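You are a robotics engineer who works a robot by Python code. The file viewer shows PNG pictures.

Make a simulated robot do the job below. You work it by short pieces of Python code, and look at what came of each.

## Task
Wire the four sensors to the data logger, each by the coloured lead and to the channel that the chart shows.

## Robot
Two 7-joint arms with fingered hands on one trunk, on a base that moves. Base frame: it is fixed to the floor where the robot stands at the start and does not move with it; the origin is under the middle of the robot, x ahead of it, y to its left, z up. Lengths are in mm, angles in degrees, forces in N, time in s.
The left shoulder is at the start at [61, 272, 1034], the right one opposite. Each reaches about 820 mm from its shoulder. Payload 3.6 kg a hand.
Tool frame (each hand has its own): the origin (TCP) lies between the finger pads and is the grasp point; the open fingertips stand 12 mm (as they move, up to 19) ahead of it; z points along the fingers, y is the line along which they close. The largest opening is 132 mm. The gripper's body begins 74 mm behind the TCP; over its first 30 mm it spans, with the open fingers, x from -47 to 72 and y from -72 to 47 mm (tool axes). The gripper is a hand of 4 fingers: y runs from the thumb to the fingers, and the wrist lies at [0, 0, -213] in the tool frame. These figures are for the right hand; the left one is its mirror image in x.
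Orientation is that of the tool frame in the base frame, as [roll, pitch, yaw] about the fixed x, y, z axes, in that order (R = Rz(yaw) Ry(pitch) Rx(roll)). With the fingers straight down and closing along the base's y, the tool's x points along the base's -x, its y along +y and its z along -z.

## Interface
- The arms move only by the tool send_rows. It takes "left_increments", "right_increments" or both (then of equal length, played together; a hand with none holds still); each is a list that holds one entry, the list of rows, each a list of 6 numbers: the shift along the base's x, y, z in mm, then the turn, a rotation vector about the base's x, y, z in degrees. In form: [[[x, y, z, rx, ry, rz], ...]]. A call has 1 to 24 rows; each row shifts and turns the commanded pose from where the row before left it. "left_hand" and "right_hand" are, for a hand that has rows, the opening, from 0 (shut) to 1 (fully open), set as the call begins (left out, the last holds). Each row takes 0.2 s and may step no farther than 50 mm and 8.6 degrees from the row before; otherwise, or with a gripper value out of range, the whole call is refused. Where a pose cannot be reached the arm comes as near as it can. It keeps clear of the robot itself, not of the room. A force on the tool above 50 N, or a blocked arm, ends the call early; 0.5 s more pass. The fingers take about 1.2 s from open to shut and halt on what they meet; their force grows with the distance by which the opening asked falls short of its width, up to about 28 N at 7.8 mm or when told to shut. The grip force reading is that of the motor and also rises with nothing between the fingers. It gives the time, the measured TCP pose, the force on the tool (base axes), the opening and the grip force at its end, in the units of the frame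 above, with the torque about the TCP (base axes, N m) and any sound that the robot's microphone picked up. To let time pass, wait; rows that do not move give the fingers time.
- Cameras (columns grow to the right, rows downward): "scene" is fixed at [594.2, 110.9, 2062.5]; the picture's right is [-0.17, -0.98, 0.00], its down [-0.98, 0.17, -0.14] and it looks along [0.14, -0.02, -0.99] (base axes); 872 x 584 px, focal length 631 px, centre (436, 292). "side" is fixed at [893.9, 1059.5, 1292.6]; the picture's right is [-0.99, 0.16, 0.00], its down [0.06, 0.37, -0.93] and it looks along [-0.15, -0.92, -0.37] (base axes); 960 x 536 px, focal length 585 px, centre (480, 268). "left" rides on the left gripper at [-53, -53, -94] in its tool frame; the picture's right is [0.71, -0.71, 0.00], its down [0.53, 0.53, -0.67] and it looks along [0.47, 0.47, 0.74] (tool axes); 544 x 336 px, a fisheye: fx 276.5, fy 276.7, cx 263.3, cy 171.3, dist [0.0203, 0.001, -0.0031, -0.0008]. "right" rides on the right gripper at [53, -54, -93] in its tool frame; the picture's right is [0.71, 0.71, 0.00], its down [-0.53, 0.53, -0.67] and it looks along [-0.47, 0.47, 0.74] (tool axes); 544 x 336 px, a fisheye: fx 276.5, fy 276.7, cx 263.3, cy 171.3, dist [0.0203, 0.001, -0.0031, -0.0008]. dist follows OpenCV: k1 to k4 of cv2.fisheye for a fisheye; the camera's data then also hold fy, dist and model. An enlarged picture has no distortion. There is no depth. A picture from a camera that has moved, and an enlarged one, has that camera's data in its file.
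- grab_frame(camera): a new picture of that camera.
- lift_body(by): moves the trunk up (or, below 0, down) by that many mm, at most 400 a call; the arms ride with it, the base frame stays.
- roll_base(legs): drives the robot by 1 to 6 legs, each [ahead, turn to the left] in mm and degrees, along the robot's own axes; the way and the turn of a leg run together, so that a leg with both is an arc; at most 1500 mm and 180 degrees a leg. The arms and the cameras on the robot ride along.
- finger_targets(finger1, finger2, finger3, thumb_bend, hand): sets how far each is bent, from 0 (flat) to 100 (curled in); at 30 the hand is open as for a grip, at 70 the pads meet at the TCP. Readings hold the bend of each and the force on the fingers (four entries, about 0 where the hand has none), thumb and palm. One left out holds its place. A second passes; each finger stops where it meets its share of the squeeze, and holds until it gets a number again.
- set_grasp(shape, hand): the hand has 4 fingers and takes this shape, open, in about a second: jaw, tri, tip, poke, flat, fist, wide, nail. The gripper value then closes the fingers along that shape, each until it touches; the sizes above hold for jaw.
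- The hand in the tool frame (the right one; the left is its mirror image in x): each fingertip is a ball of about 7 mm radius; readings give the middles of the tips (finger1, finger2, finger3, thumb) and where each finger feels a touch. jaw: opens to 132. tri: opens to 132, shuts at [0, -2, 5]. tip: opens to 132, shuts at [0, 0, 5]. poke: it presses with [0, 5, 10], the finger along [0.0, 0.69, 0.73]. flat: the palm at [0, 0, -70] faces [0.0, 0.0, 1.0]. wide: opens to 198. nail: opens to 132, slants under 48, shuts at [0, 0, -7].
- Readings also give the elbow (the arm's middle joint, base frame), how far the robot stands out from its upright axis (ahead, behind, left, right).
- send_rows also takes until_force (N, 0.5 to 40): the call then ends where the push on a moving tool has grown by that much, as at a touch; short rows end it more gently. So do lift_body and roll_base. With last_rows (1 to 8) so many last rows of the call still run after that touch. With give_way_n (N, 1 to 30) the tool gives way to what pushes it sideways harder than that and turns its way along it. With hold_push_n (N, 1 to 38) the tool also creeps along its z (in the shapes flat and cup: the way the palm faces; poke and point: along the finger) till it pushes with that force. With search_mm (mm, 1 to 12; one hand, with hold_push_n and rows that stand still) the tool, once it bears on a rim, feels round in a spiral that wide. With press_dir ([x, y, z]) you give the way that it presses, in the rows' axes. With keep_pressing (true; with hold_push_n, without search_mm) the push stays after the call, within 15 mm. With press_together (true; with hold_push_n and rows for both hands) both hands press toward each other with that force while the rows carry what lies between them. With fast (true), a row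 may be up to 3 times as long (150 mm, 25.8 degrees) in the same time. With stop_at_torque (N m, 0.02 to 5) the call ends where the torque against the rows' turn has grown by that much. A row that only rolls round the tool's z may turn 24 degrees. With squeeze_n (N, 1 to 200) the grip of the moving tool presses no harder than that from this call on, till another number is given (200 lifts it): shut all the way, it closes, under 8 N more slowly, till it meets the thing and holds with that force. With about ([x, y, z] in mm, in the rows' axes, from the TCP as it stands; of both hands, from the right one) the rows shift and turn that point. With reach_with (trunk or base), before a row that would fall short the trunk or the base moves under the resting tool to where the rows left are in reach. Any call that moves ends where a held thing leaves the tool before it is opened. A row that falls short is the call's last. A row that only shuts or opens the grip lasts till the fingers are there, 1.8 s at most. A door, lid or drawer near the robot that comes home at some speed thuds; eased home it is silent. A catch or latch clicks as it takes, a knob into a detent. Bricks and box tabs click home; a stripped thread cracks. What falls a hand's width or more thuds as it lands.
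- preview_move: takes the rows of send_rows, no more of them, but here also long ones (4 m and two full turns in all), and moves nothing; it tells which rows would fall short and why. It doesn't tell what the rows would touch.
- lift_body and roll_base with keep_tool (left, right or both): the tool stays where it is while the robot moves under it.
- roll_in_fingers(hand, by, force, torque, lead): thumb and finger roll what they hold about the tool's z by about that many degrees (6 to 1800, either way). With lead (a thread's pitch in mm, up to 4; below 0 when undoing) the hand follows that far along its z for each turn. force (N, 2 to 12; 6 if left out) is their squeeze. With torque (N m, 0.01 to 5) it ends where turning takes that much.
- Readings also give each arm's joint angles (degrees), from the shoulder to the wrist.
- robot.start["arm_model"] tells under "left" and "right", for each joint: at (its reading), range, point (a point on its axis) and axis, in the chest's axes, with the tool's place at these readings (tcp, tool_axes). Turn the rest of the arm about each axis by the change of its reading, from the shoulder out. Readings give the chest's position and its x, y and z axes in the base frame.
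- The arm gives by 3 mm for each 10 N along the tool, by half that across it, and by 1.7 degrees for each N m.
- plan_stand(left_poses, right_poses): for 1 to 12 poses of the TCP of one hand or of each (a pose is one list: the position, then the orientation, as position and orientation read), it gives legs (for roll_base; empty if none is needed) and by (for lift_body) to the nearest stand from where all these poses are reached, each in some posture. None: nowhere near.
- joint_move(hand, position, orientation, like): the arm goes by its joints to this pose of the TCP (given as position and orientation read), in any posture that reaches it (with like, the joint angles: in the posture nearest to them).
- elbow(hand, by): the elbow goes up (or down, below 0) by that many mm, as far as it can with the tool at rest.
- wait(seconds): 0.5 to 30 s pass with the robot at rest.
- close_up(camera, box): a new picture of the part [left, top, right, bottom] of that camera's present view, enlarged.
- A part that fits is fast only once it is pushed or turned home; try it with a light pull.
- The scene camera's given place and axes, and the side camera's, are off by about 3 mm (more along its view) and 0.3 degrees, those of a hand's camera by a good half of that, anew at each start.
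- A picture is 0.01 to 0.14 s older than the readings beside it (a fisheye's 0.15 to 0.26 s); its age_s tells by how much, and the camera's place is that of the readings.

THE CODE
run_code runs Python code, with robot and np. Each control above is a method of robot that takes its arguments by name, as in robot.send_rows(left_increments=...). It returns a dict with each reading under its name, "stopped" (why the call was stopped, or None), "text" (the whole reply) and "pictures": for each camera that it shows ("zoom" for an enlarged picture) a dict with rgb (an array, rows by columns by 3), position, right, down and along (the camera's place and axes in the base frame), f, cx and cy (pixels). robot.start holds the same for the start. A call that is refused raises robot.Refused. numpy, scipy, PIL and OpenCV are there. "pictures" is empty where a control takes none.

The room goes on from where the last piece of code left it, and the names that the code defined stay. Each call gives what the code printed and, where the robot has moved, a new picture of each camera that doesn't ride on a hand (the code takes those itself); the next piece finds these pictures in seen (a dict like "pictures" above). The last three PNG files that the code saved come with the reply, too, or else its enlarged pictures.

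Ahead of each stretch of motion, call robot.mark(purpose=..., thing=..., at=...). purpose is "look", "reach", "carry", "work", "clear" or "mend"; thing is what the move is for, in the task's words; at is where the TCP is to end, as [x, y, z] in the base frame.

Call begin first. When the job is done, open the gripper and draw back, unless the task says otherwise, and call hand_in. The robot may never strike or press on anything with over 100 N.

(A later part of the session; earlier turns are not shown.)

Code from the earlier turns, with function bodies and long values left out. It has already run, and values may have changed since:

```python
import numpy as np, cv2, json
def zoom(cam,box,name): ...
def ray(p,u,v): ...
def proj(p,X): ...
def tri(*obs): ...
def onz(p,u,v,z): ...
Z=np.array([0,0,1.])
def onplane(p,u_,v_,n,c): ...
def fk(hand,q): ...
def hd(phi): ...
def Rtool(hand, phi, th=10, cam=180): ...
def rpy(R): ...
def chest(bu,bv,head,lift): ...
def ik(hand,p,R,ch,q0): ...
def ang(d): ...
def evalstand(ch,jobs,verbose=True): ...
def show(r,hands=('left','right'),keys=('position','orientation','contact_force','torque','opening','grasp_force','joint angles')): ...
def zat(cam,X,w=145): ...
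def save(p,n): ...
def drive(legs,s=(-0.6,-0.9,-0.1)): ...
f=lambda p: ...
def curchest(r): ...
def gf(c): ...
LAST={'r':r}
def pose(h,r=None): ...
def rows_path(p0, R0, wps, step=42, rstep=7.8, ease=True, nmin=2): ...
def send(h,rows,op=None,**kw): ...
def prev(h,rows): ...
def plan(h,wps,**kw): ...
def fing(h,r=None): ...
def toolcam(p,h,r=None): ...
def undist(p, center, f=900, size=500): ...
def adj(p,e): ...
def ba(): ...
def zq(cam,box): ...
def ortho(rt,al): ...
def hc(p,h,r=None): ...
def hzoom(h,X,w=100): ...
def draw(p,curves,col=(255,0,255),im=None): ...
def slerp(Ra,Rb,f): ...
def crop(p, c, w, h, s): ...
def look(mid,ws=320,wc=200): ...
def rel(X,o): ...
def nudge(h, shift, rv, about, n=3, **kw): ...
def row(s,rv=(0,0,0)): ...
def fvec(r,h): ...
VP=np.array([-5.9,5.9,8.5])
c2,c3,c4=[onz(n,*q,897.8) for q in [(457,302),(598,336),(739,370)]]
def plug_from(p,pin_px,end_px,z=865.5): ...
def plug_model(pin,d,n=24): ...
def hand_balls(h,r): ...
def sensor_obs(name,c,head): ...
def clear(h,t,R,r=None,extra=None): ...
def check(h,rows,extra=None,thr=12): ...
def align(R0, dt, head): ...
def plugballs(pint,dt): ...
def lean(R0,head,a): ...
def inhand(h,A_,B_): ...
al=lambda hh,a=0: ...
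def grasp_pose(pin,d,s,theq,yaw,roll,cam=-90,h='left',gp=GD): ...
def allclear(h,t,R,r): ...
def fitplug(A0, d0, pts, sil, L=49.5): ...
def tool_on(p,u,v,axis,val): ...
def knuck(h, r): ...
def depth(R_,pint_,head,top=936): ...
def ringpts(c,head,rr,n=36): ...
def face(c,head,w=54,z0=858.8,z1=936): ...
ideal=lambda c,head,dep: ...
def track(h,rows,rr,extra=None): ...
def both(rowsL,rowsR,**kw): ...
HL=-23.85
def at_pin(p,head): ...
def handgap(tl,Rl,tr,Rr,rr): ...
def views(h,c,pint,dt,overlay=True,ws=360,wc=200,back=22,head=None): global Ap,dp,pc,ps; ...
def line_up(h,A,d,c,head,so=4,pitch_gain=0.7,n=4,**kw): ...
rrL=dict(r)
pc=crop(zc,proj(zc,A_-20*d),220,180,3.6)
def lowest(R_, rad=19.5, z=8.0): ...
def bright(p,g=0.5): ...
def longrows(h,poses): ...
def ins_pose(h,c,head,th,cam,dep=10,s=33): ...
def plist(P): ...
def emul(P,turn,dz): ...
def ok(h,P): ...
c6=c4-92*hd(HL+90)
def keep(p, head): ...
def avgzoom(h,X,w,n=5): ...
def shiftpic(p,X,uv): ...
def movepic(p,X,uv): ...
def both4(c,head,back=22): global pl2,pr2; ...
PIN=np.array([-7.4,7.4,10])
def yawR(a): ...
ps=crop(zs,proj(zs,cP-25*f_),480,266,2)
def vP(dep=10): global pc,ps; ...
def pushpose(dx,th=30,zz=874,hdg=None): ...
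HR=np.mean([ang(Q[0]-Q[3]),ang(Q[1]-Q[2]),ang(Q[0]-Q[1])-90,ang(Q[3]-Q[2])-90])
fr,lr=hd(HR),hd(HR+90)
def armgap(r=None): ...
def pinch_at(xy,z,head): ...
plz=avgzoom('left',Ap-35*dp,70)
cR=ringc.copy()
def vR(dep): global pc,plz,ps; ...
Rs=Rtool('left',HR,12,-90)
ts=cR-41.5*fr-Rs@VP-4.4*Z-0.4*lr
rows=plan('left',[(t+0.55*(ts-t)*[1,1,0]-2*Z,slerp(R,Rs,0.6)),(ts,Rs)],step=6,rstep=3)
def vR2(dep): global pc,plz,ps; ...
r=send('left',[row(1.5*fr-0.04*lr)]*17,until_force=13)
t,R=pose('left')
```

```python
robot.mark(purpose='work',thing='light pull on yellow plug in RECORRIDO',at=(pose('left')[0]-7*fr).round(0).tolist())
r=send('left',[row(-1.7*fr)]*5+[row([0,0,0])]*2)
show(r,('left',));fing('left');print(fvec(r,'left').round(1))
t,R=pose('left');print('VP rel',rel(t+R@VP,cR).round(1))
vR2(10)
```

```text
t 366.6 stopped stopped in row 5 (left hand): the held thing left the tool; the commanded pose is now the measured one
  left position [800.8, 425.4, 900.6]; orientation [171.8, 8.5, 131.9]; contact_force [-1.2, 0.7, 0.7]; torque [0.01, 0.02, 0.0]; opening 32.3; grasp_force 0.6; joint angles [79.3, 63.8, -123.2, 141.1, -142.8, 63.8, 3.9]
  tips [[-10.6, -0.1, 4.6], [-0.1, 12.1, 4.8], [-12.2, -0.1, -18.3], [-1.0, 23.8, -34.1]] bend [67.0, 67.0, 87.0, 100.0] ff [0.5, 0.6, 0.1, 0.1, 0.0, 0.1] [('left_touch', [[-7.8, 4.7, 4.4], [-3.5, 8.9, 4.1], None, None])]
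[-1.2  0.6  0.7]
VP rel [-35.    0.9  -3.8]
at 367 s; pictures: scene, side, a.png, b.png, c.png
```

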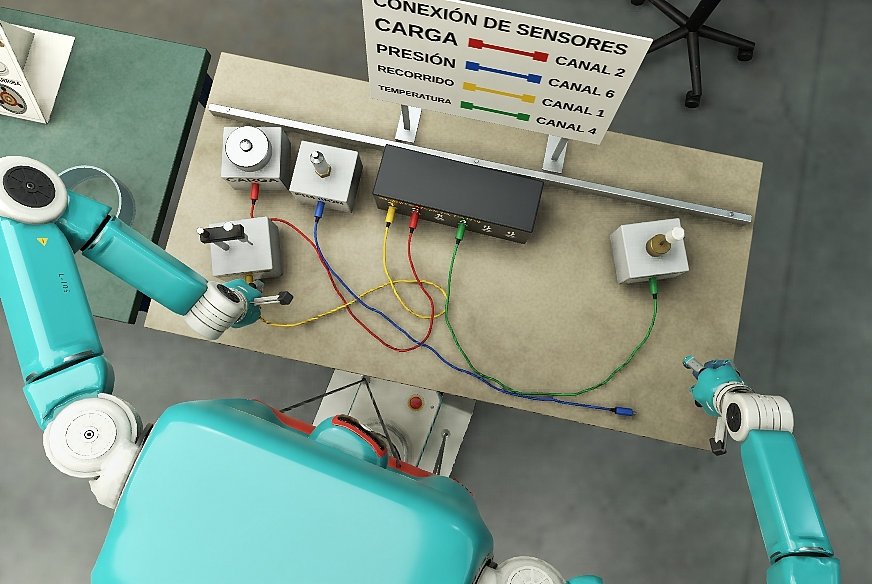

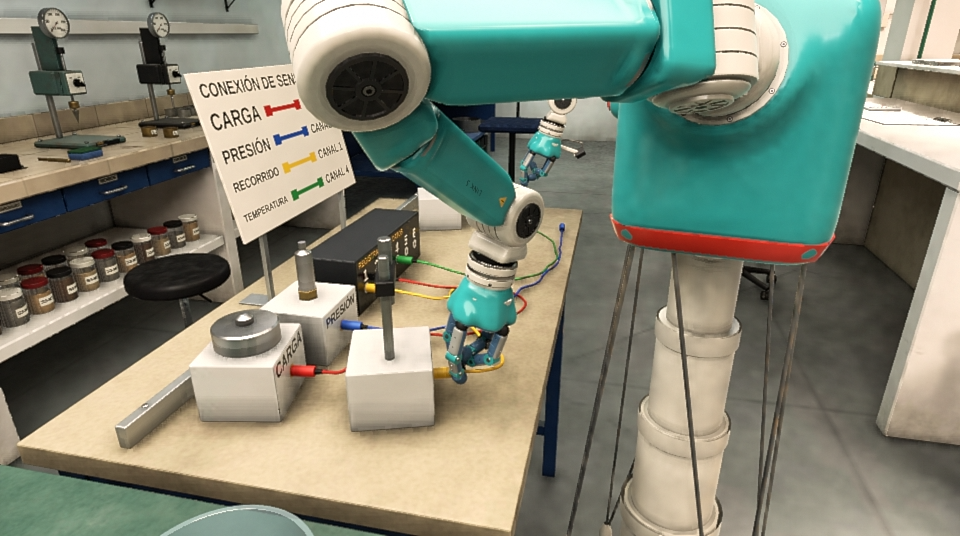

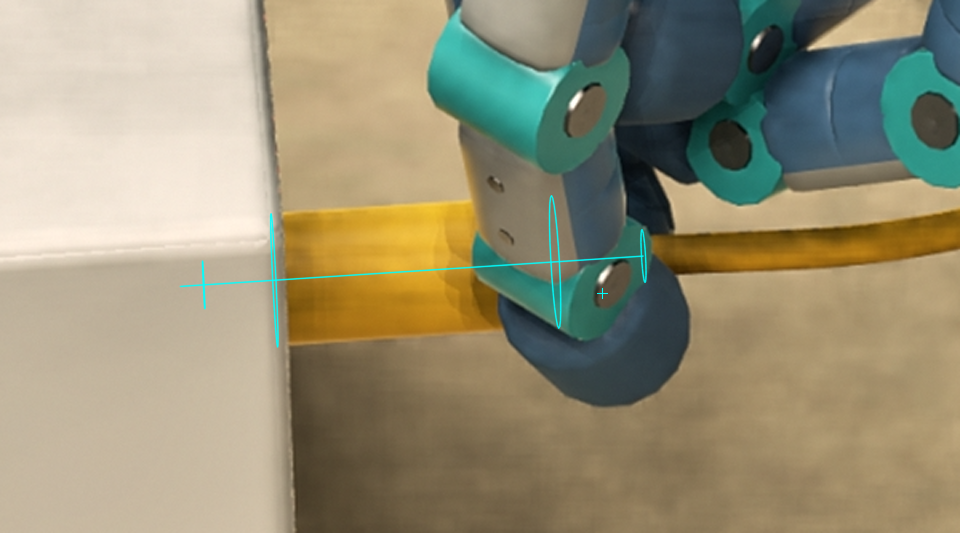

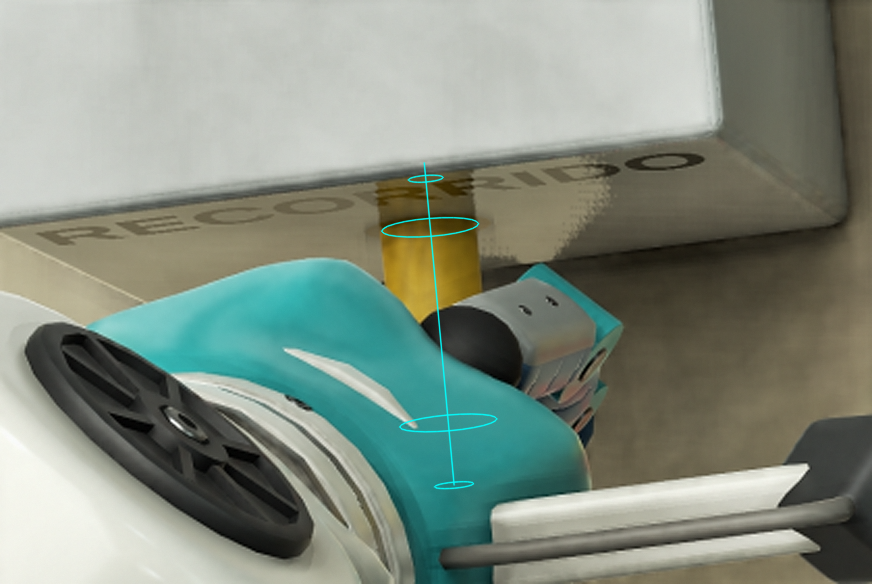

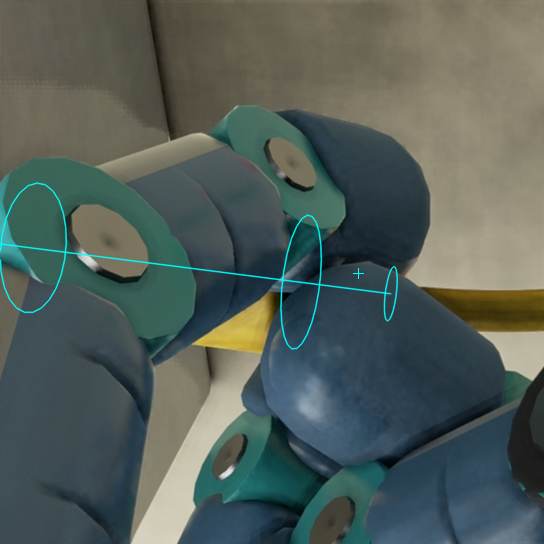

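```python
r=send('left',[row(0.7*Z)])
r=robot.finger_targets(finger1=69,finger2=69,hand='left');LAST['r']=r;fing('left');print(fvec(r,'left').round(1))
r=send('left',[row(-1.2*fr)]*2+[row([0,0,0])]*2)
show(r,('left',));fing('left');print(fvec(r,'left').round(1))
vR2(10)
```

```text
tips [[-10.5, 0.7, 4.2], [-0.3, 9.9, 5.0], [-13.6, 0.3, -18.5], [-1.0, 23.8, -34.1]] bend [68.0, 68.0, 87.0, 100.0] ff [1.4, 1.2, 0.1, 0.0, 0.0, 0.0] [('left_touch', [[-8.6, 4.4, 3.0], [-3.2, 9.1, 3.3], None, None])]
[-0.9 -0.1 -0.2]
t 369.6 stopped None
  left position [800.2, 424.8, 900.8]; orientation [171.6, 8.7, 132.1]; contact_force [4.0, 0.4, -0.2]; torque [0.01, -0.04, -0.02]; opening 32.1; grasp_force 1.6; joint angles [79.2, 63.8, -123.1, 141.3, -143.0, 64.2, 4.1]
  tips [[-10.5, 0.7, 4.2], [-1.1, 8.0, 5.0], [-13.6, 0.3, -18.5], [-1.0, 23.8, -34.1]] bend [68.0, 68.0, 87.0, 100.0] ff [1.3, 1.5, 0.0, 0.0, 0.0, 0.1] [('left_touch', [[-7.3, 4.0, 3.5], [-3.0, 7.6, 3.3], None, None])]
[ 3.1  0.2 -0.7]
at 370 s; pictures: scene, side, a.png, b.png, c.png
```

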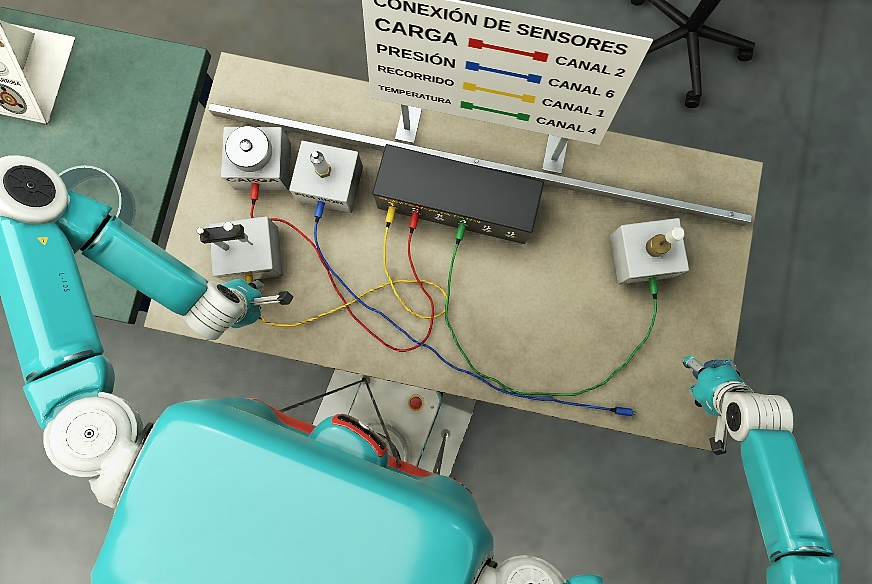

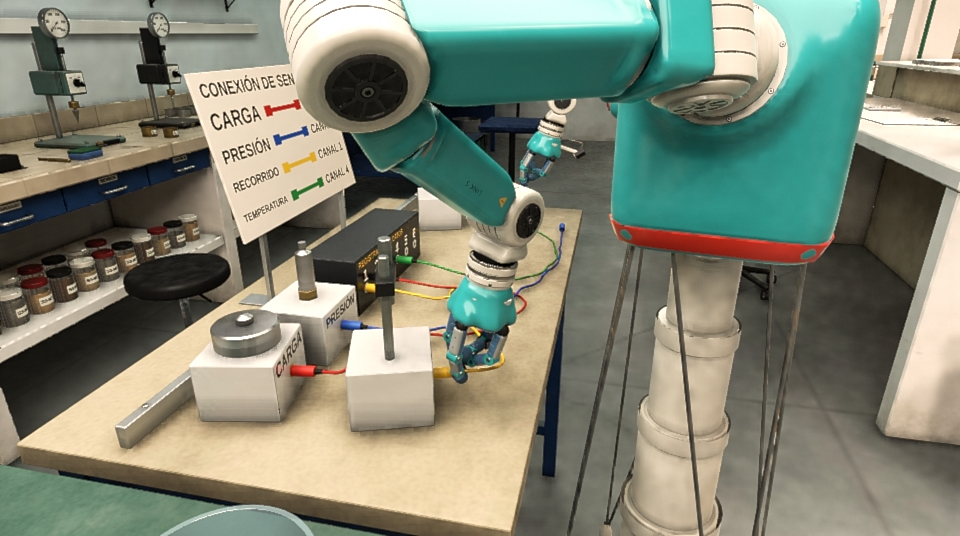

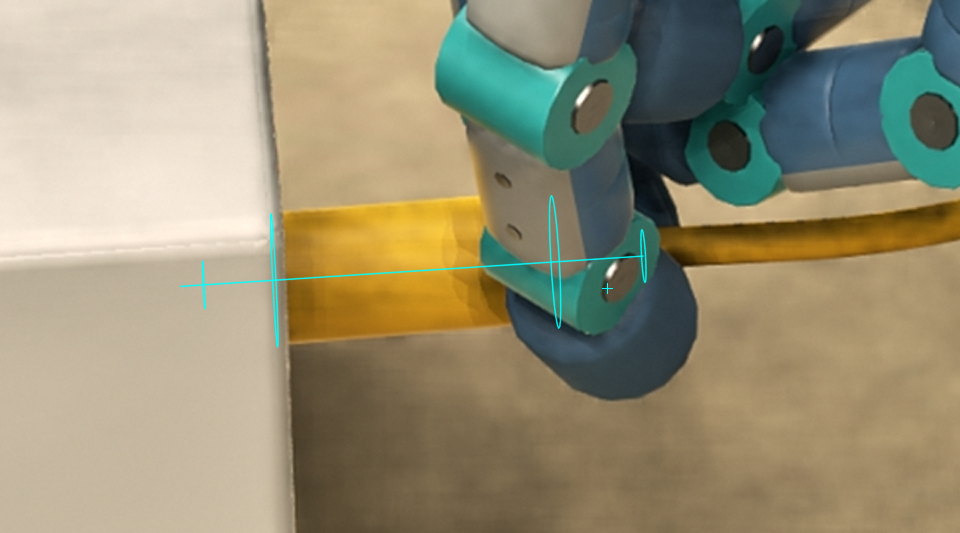

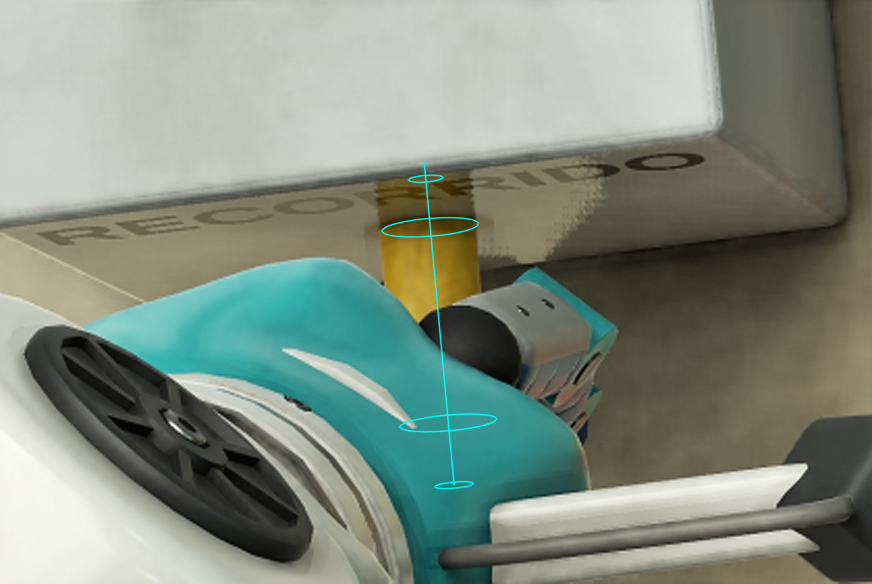

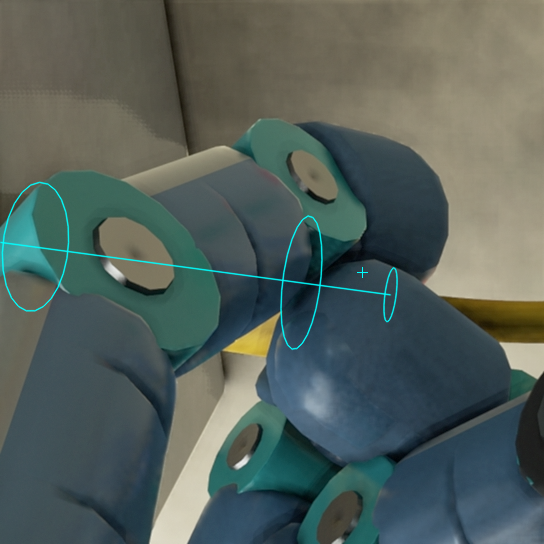

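```python
robot.mark(purpose='clear',thing='yellow plug in RECORRIDO',at=[735,290,990])
r=robot.finger_targets(finger1=60.5,finger2=60.5,hand='left');LAST['r']=r;fing('left');print(fvec(r,'left').round(1))
vR2(10)
save(zq('scene',[420,310,660,470]),'b')
zb=zat('scene',np.array([485,-225,865.]),90);save(zb,'c')
```

```text
tips [[-23.0, -0.9, 4.7], [0.0, 22.8, 4.3], [-13.6, 0.3, -18.5], [-1.0, 23.8, -34.1]] bend [60.0, 60.0, 87.0, 100.0] ff [0.0, 0.0, 0.1, 0.0, 0.0, 0.1] []
[ 0.8 -0.2  0. ]
at 371 s; pictures: scene, side, a.png, b.png, c.png
```

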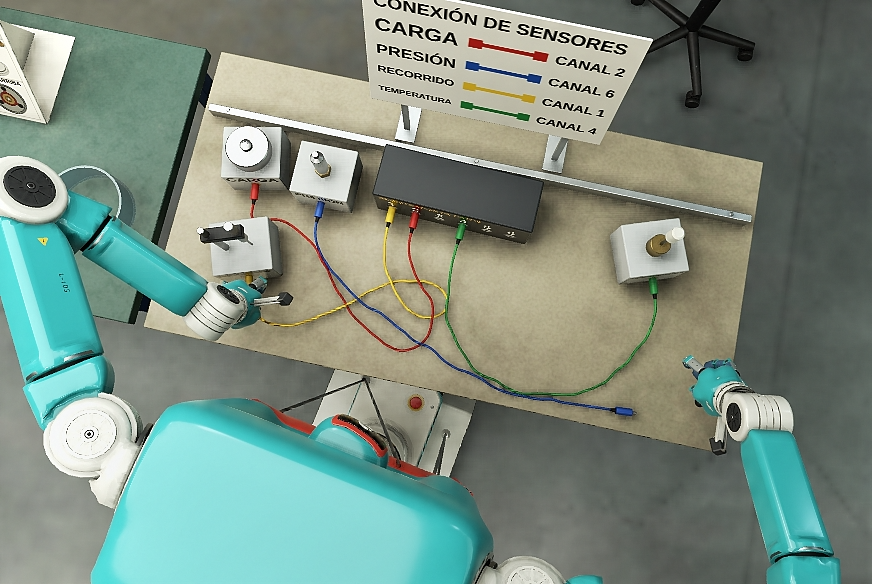

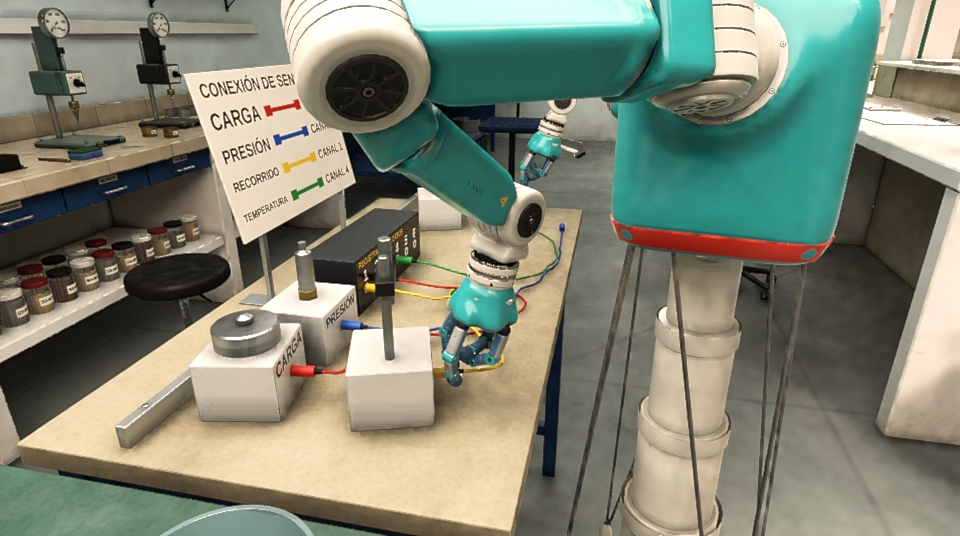

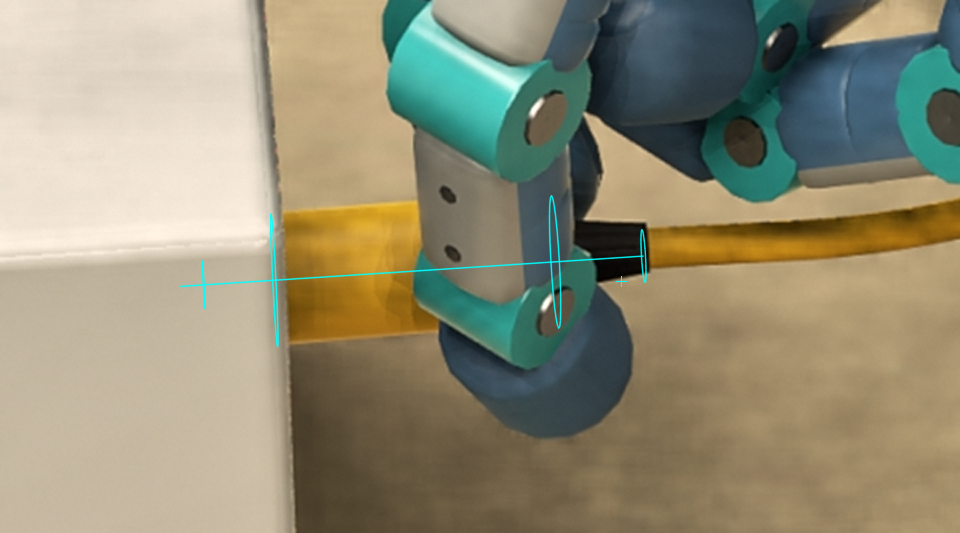

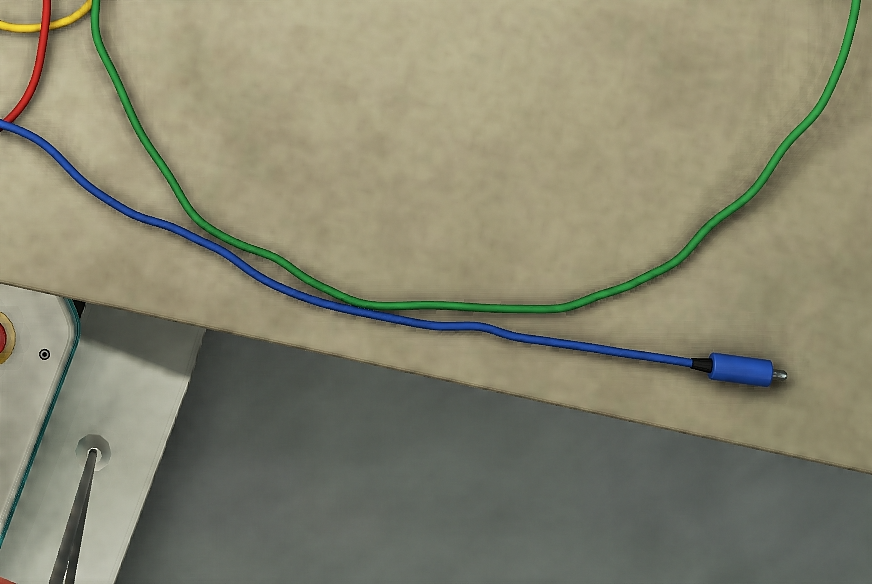

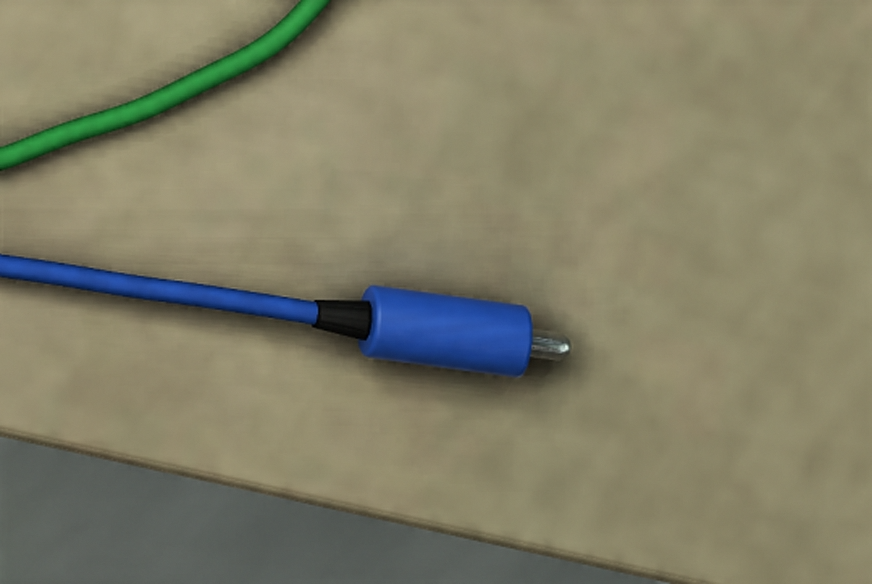

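```python
zbs=zat('side',np.array([485,-225,865.]),60)
br,phr,L=plug_from(zb,(571,349),(315,313));print(br.round(1),phr,L);fbr,lbr=hd(phr),hd(phr+90)
save(draw(zbs,plug_model(br,fbr),(0,255,255)),'a')
z6=zat('side',c6,80);save(draw(z6,[ringpts(c6,HL,9),ringpts(c4,HL,9)],(0,255,255)),'b')
z6c=zat('scene',c6,80);save(draw(z6c,[ringpts(c6,HL,9),ringpts(c4,HL,9)],(0,255,255)),'c');print(c6)
Rr_=Rtool('right',phr,14);tr=br-33.5*fbr-Rr_@PIN;tr[2]=870;print(tr.round(1))
t,R=pose('right')
WR=[(np.array([505,-265,935.]),slerp(R,Rr_,0.65)),(tr+[0,0,22],Rr_)]
def pr_at(xy,z,head): R_=Rtool('right',head,14);return (np.r_[xy,z]-R_@PIN,R_)
CR=[(tr,Rr_),pr_at([500,-215],905,-103),pr_at([570,-205],945,-85),pr_at([660,-170],955,-60),pr_at([740,-110],940,-38),ins_pose('right',c6,HL,14,180,dep=-18),ins_pose('right',c6,HL,14,180,dep=26)]
print('right',ok('right',WR+CR))
tl,Rl=pose('left')
for P in ([735,290,990],[720,270,1000],[745,320,975]):
    print(P,ok('left',[(tl+[-3,-2,26],Rl),(np.array([785,385,945.]),Rtool('left',0,9,-90)),(np.array(P,float),Rtool('left',5,5,-90))]))
```

```text
[ 470.  -248.   865.5] -107.92469455629643 49.71297617322867
[837.   -74.14 897.8 ]
[ 484.2 -204.1  870. ]
right OK
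[735, 290, 990] OK
[720, 270, 1000] OK
[745, 320, 975] OK
at 371 s; pictures: scene, side, a.png, b.png, c.png
```

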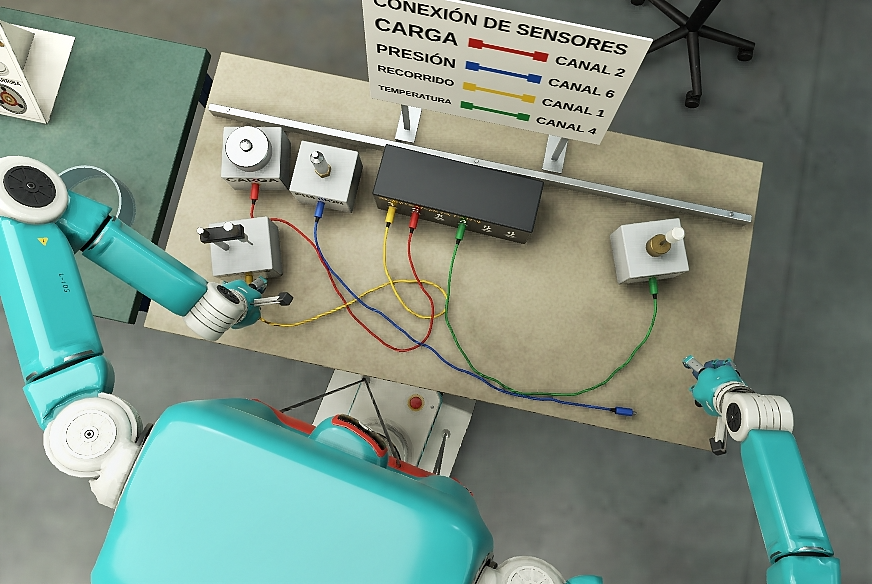

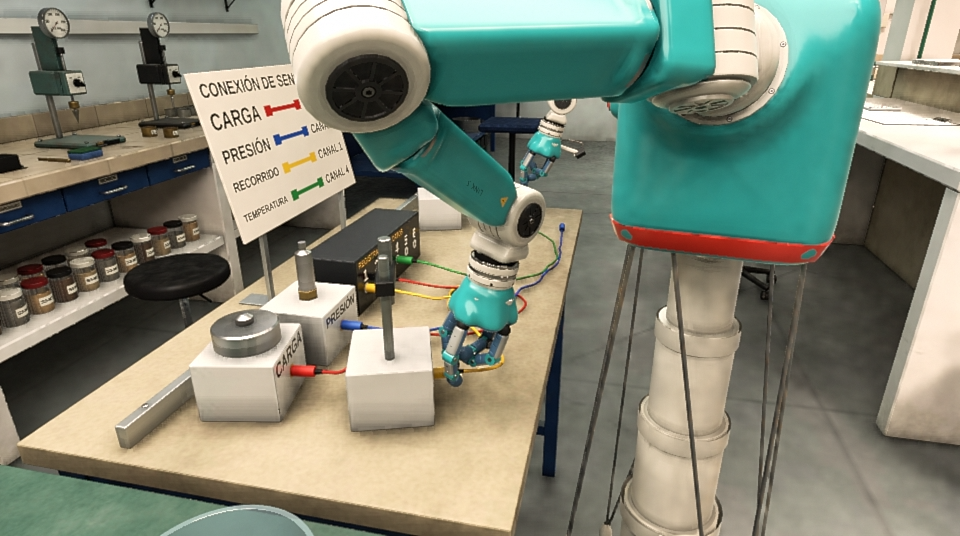

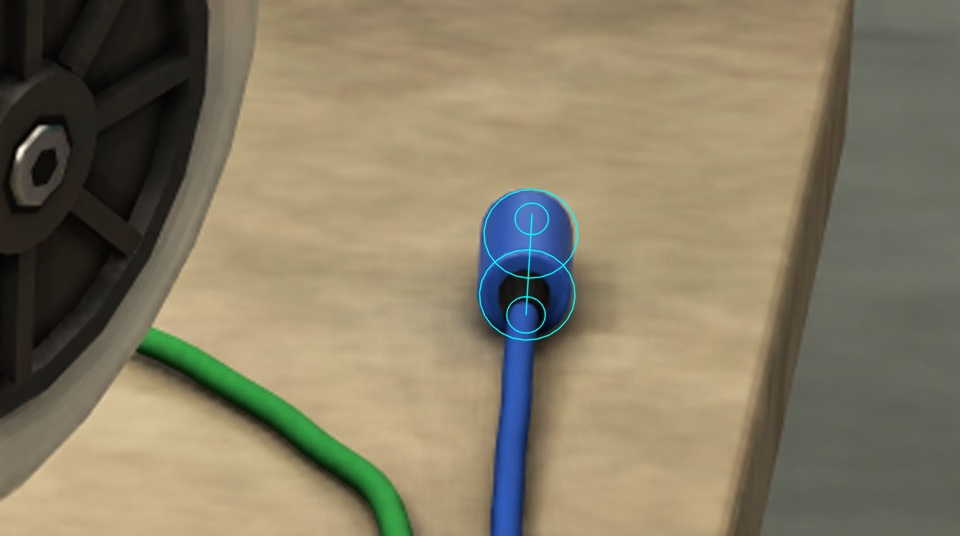

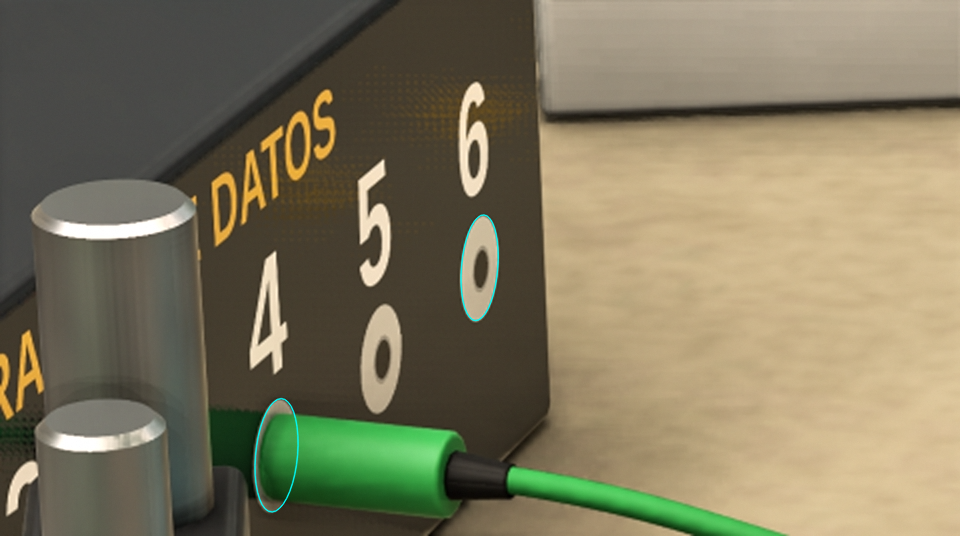

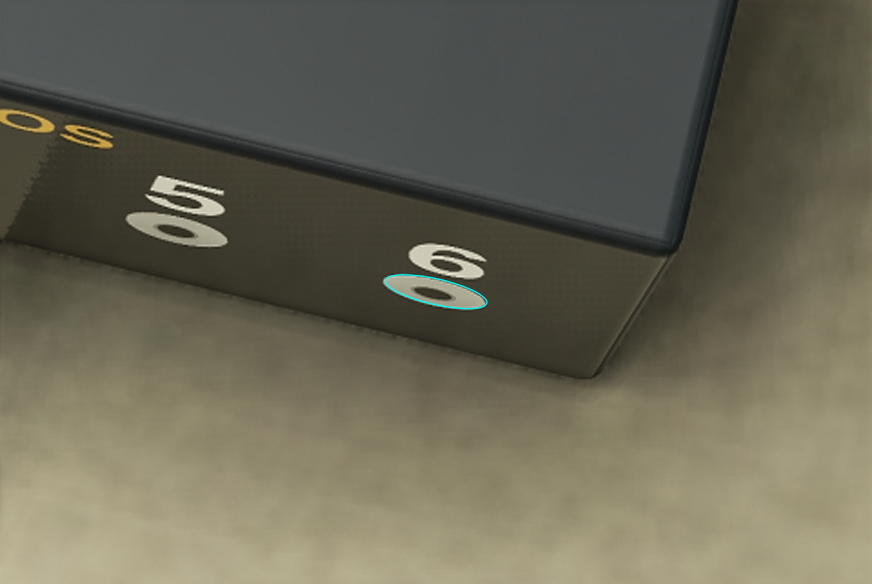

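```python
rowsL=plan('left',[(tl+[-3,-2,26],Rl),(np.array([785,385,945.]),Rtool('left',0,9,-90)),(np.array([735,290,990.]),Rtool('left',5,5,-90))],step=22,rstep=5)
rowsR=plan('right',WR,step=30,rstep=7.5);print(len(rowsL),len(rowsR))
track('left',rowsL,rrL);track('right',rowsR,LAST['r'])
n=max(len(rowsL),len(rowsR));zr=[0.]*6
tx=robot.preview_move(left_increments=[rowsL+[zr]*(n-len(rowsL))],right_increments=[rowsR+[zr]*(n-len(rowsR))])['text'];print(tx[:200]);assert tx.startswith('every')
robot.mark(purpose='reach',thing='blue lead, free plug (left hand draws clear)',at=tr.round(0).tolist())
r=both(rowsL,rowsR);show(r);print(armgap())
r=robot.finger_targets(finger2=59,finger3=59,hand='right');LAST['r']=r;fing('right')
p=hzoom('right',br-25*fbr,150);save(draw(p,plug_model(br,fbr),(0,255,255)),'b')
t,R=pose('right');tips=[t+R@np.array(x) for x in ([-24.8,0,5.7],[0,24.8,5.7])]
z=zat('side',br-25*fbr+15*Z,70);save(draw(z,plug_model(br,fbr)+[[tips[0]],[tips[1]]],(0,255,255)),'a')
zc=zat('scene',cR-20*fr,70);save(draw(zc,ideal(cR,HR,10),(0,255,255)),'c')
```

```text
10 13
[798. 425. 908.] {'rec': 11.4}
[798. 424. 914.] {'rec': 12.6}
[796. 423. 922.] {'rec': 14.6}
every row is in reach
left fingertips at the last pose, as now bent (base frame): [[755.0, 275.0, 986.0], [752.0, 307.0, 987.0], [745.0, 281.0, 1009.0], [749.0, 308.0, 1025.0]]
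right fingertips at the
t 375.4 stopped None
  left position [735.9, 289.2, 990.9]; orientation [176.2, 3.5, 139.7]; contact_force [-0.4, -0.3, 0.4]; torque [0.0, -0.02, 0.0]; opening 37.0; grasp_force 0.0; joint angles [48.6, 35.7, -58.3, 135.6, -117.9, 113.4, -3.0]
  right position [482.9, -204.1, 892.6]; orientation [169.9, 10.0, 26.0]; contact_force [-0.8, 0.9, -0.4]; torque [-0.02, -0.01, -0.03]; opening 20.5; grasp_force 0.0; joint angles [41.6, 78.7, -74.1, 124.1, 54.8, -75.5, 95.2]
[(np.float64(0.1), np.float64(88.0), array([-43.,  50.,  59.])), (np.float64(0.24), np.float64(111.0), array([-62.,  65.,  65.]))]
  tips [[-17.9, 0.1, -40.3], [0.2, 24.3, 5.9], [-23.7, -0.7, 4.5], [-0.4, 13.5, -13.7]] bend [100.0, 59.0, 59.0, 88.0] ff [0.1, 0.0, 0.0, 0.0, 0.1, 0.1] []
at 377 s; pictures: scene, side, b.png, a.png, c.png
```

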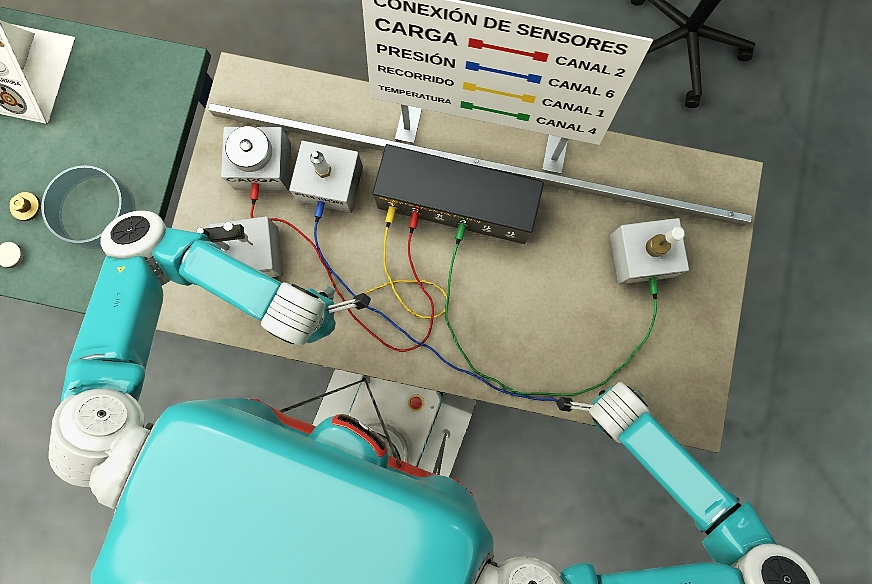

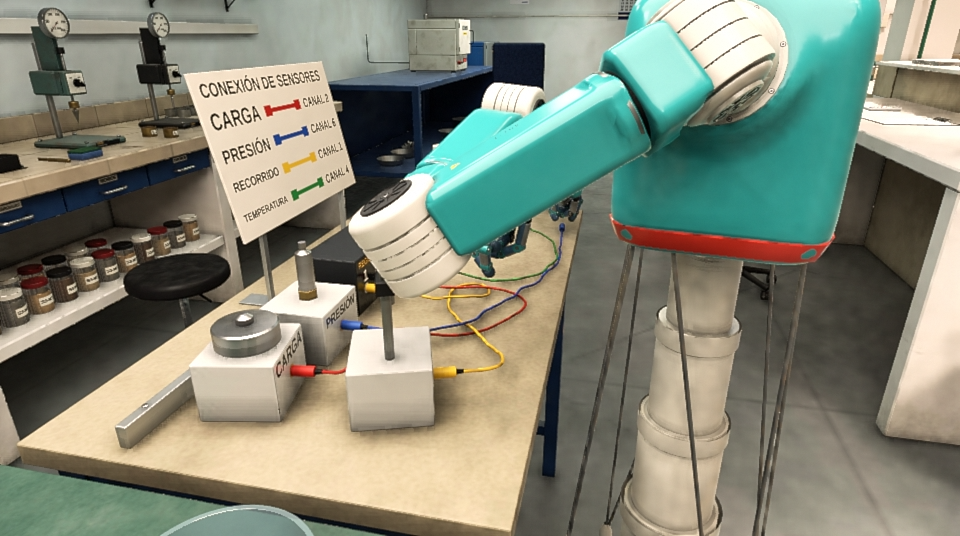

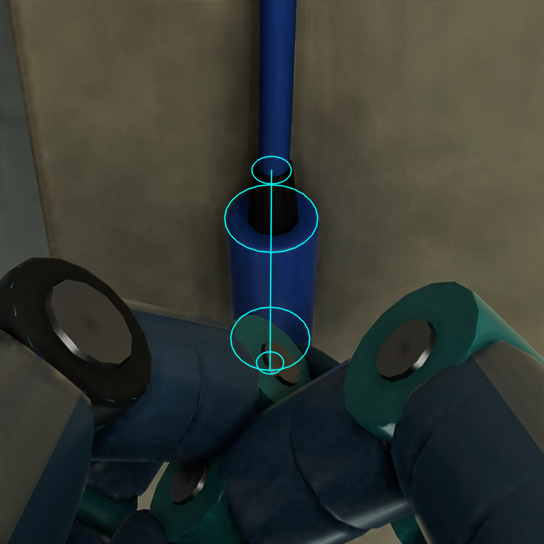

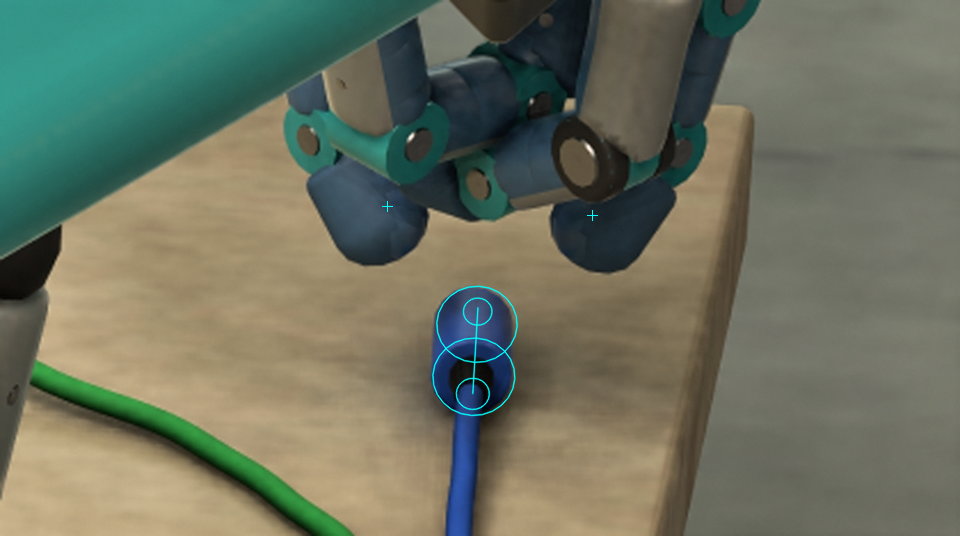

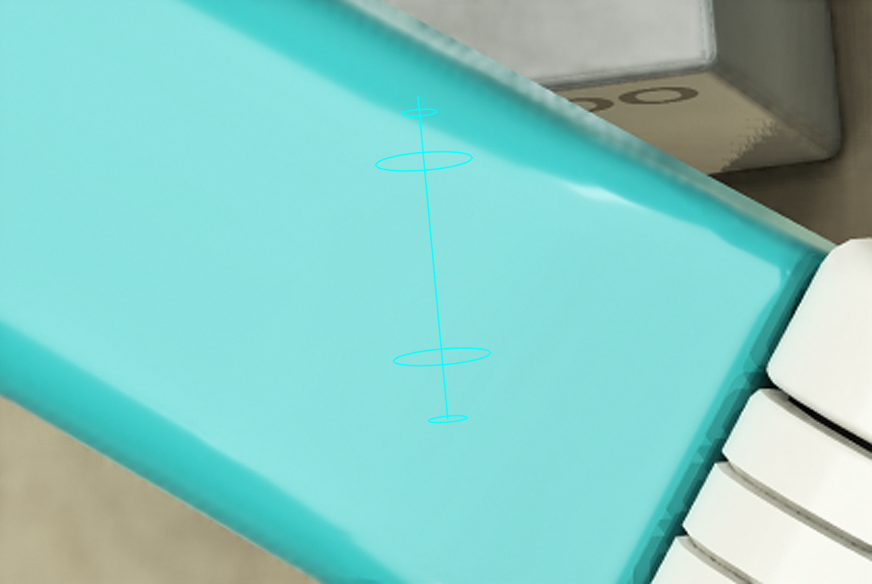

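```python
print(LAST['r']['left_elbow'])
robot.mark(purpose='clear',thing='left elbow, away from RECORRIDO',at=[735,290,990])
r=robot.elbow(hand='left',by=170);LAST['r']=r;show(r);print(r['left_elbow'],armgap())
zc=zat('scene',cR+20*fr,100);save(draw(zc,ideal(cR,HR,10)+[ringpts(cR,HR,9)],(0,255,255)),'c')
zs=zat('side',cR-22*fr,130);save(draw(zs,ideal(cR,HR,10),(0,255,255)),'a')
```

```text
[869.4, 519.2, 1117.9]
t 378.2 stopped None
  left position [735.9, 289.6, 991.0]; orientation [176.2, 3.5, 139.7]; contact_force [0.4, -1.5, 0.7]; torque [-0.01, 0.0, 0.01]; opening 37.0; grasp_force 0.0; joint angles [83.0, 45.0, -91.5, 136.3, -106.5, 79.4, 10.9]
  right position [482.8, -204.3, 893.0]; orientation [169.9, 10.0, 26.1]; contact_force [-0.5, -0.4, 0.2]; torque [-0.02, -0.01, 0.02]; opening 19.5; grasp_force 0.2; joint angles [41.8, 79.0, -74.0, 124.3, 55.1, -75.6, 95.0]
[912.9, 483.8, 1286.0] [(np.float64(0.34), np.float64(199.0), array([-51., -29., 190.])), (np.float64(0.45), np.float64(189.0), array([-71.,  -3., 176.]))]
at 378 s; pictures: scene, side, c.png, a.png
```

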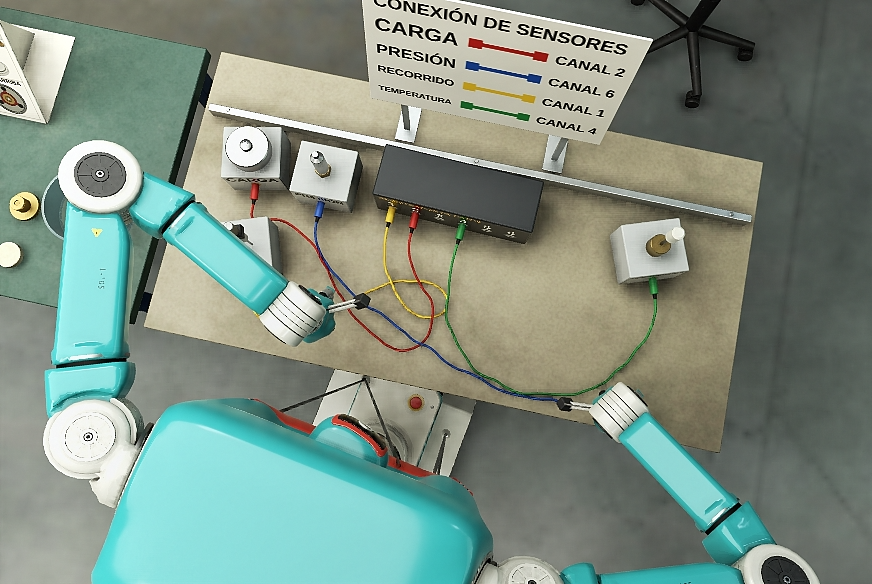

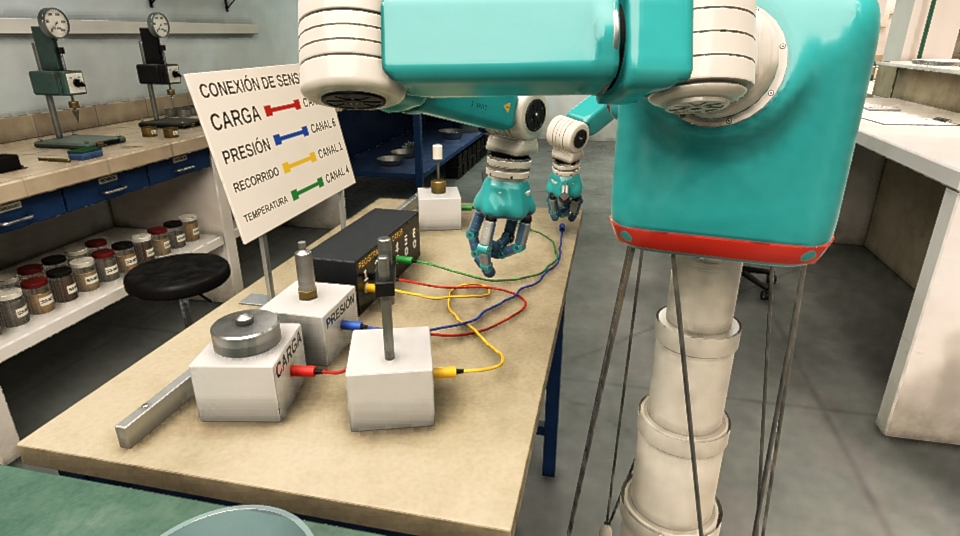

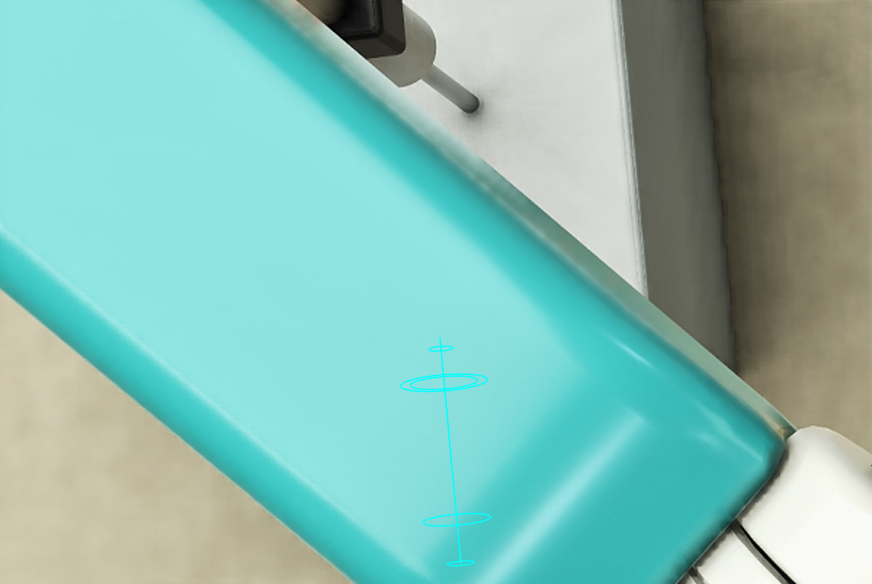

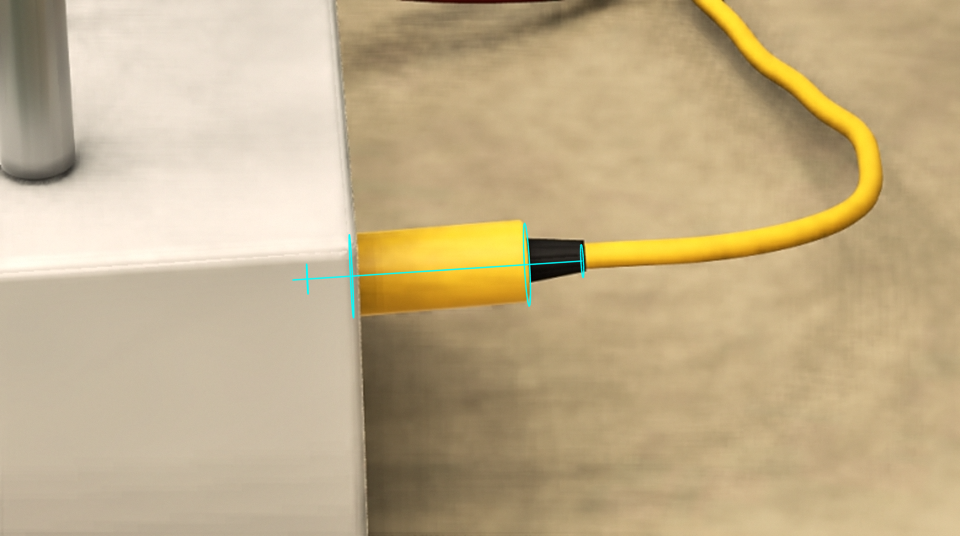

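```python
robot.mark(purpose='reach',thing='blue lead, free plug',at=tr.round(0).tolist())
t,R=pose('right')
sh=tr+[0,0,2.5]-t;print(sh)
rows=[row(sh*np.array([.5,.5,.3])),row(sh*np.array([.4,.4,.35])),row(sh*np.array([.1,.1,.25])),row(sh*np.array([0,0,.1]))]
r=send('right',rows);show(r,('right',))
r=send('right',[row([0,0,-1.2])]*8,until_force=1.5);show(r,('right',));fing('right')
t,R=pose('right');tips=[t+R@np.array(x) for x in ([-24.8,0,5.7],[0,24.8,5.7])]
print('tips rel plug',[(((x-br)@fbr).round(1),((x-br)@lbr).round(1)) for x in tips])
p=hzoom('right',br-25*fbr,150);save(draw(bright(p,.7),plug_model(br,fbr),(0,255,255)),'b')
z=zat('side',br-25*fbr+8*Z,60);save(draw(z,plug_model(br,fbr)+[[tips[0]],[tips[1]]],(0,255,255)),'a');print(r['left_elbow'])
```

```text
[  1.39   0.18 -20.5 ]
t 379.4 stopped None
  right position [484.5, -204.3, 871.3]; orientation [170.1, 10.0, 26.3]; contact_force [-0.4, -0.2, 0.4]; torque [0.0, -0.01, 0.04]; opening 19.6; grasp_force 0.2; joint angles [40.2, 76.5, -74.8, 121.6, 52.6, -74.4, 95.2]
t 380.7 stopped stopped in row 4 (right hand): the force on the tool changed by as much as was asked; the commanded pose now lies on the row's line, as far along as the tool got
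  right position [483.8, -205.4, 868.9]; orientation [170.1, 10.0, 26.2]; contact_force [-0.2, -0.4, 0.4]; torque [0.01, 0.01, 0.02]; opening 20.2; grasp_force 0.1; joint angles [40.0, 76.2, -74.9, 121.1, 52.4, -74.2, 95.1]
  tips [[-17.9, 0.1, -40.3], [-0.2, 24.8, 4.1], [-24.9, -0.2, 4.8], [0.0, 14.3, -14.3]] bend [100.0, 59.0, 59.0, 89.0] ff [0.0, 0.0, 0.1, 0.1, 0.0, 0.0] []
tips rel plug [(np.float64(-26.4), np.float64(-17.5)), (np.float64(-26.3), np.float64(17.5))]
[909.7, 487.8, 1285.9]
at 381 s; pictures: scene, side, b.png, a.png
```

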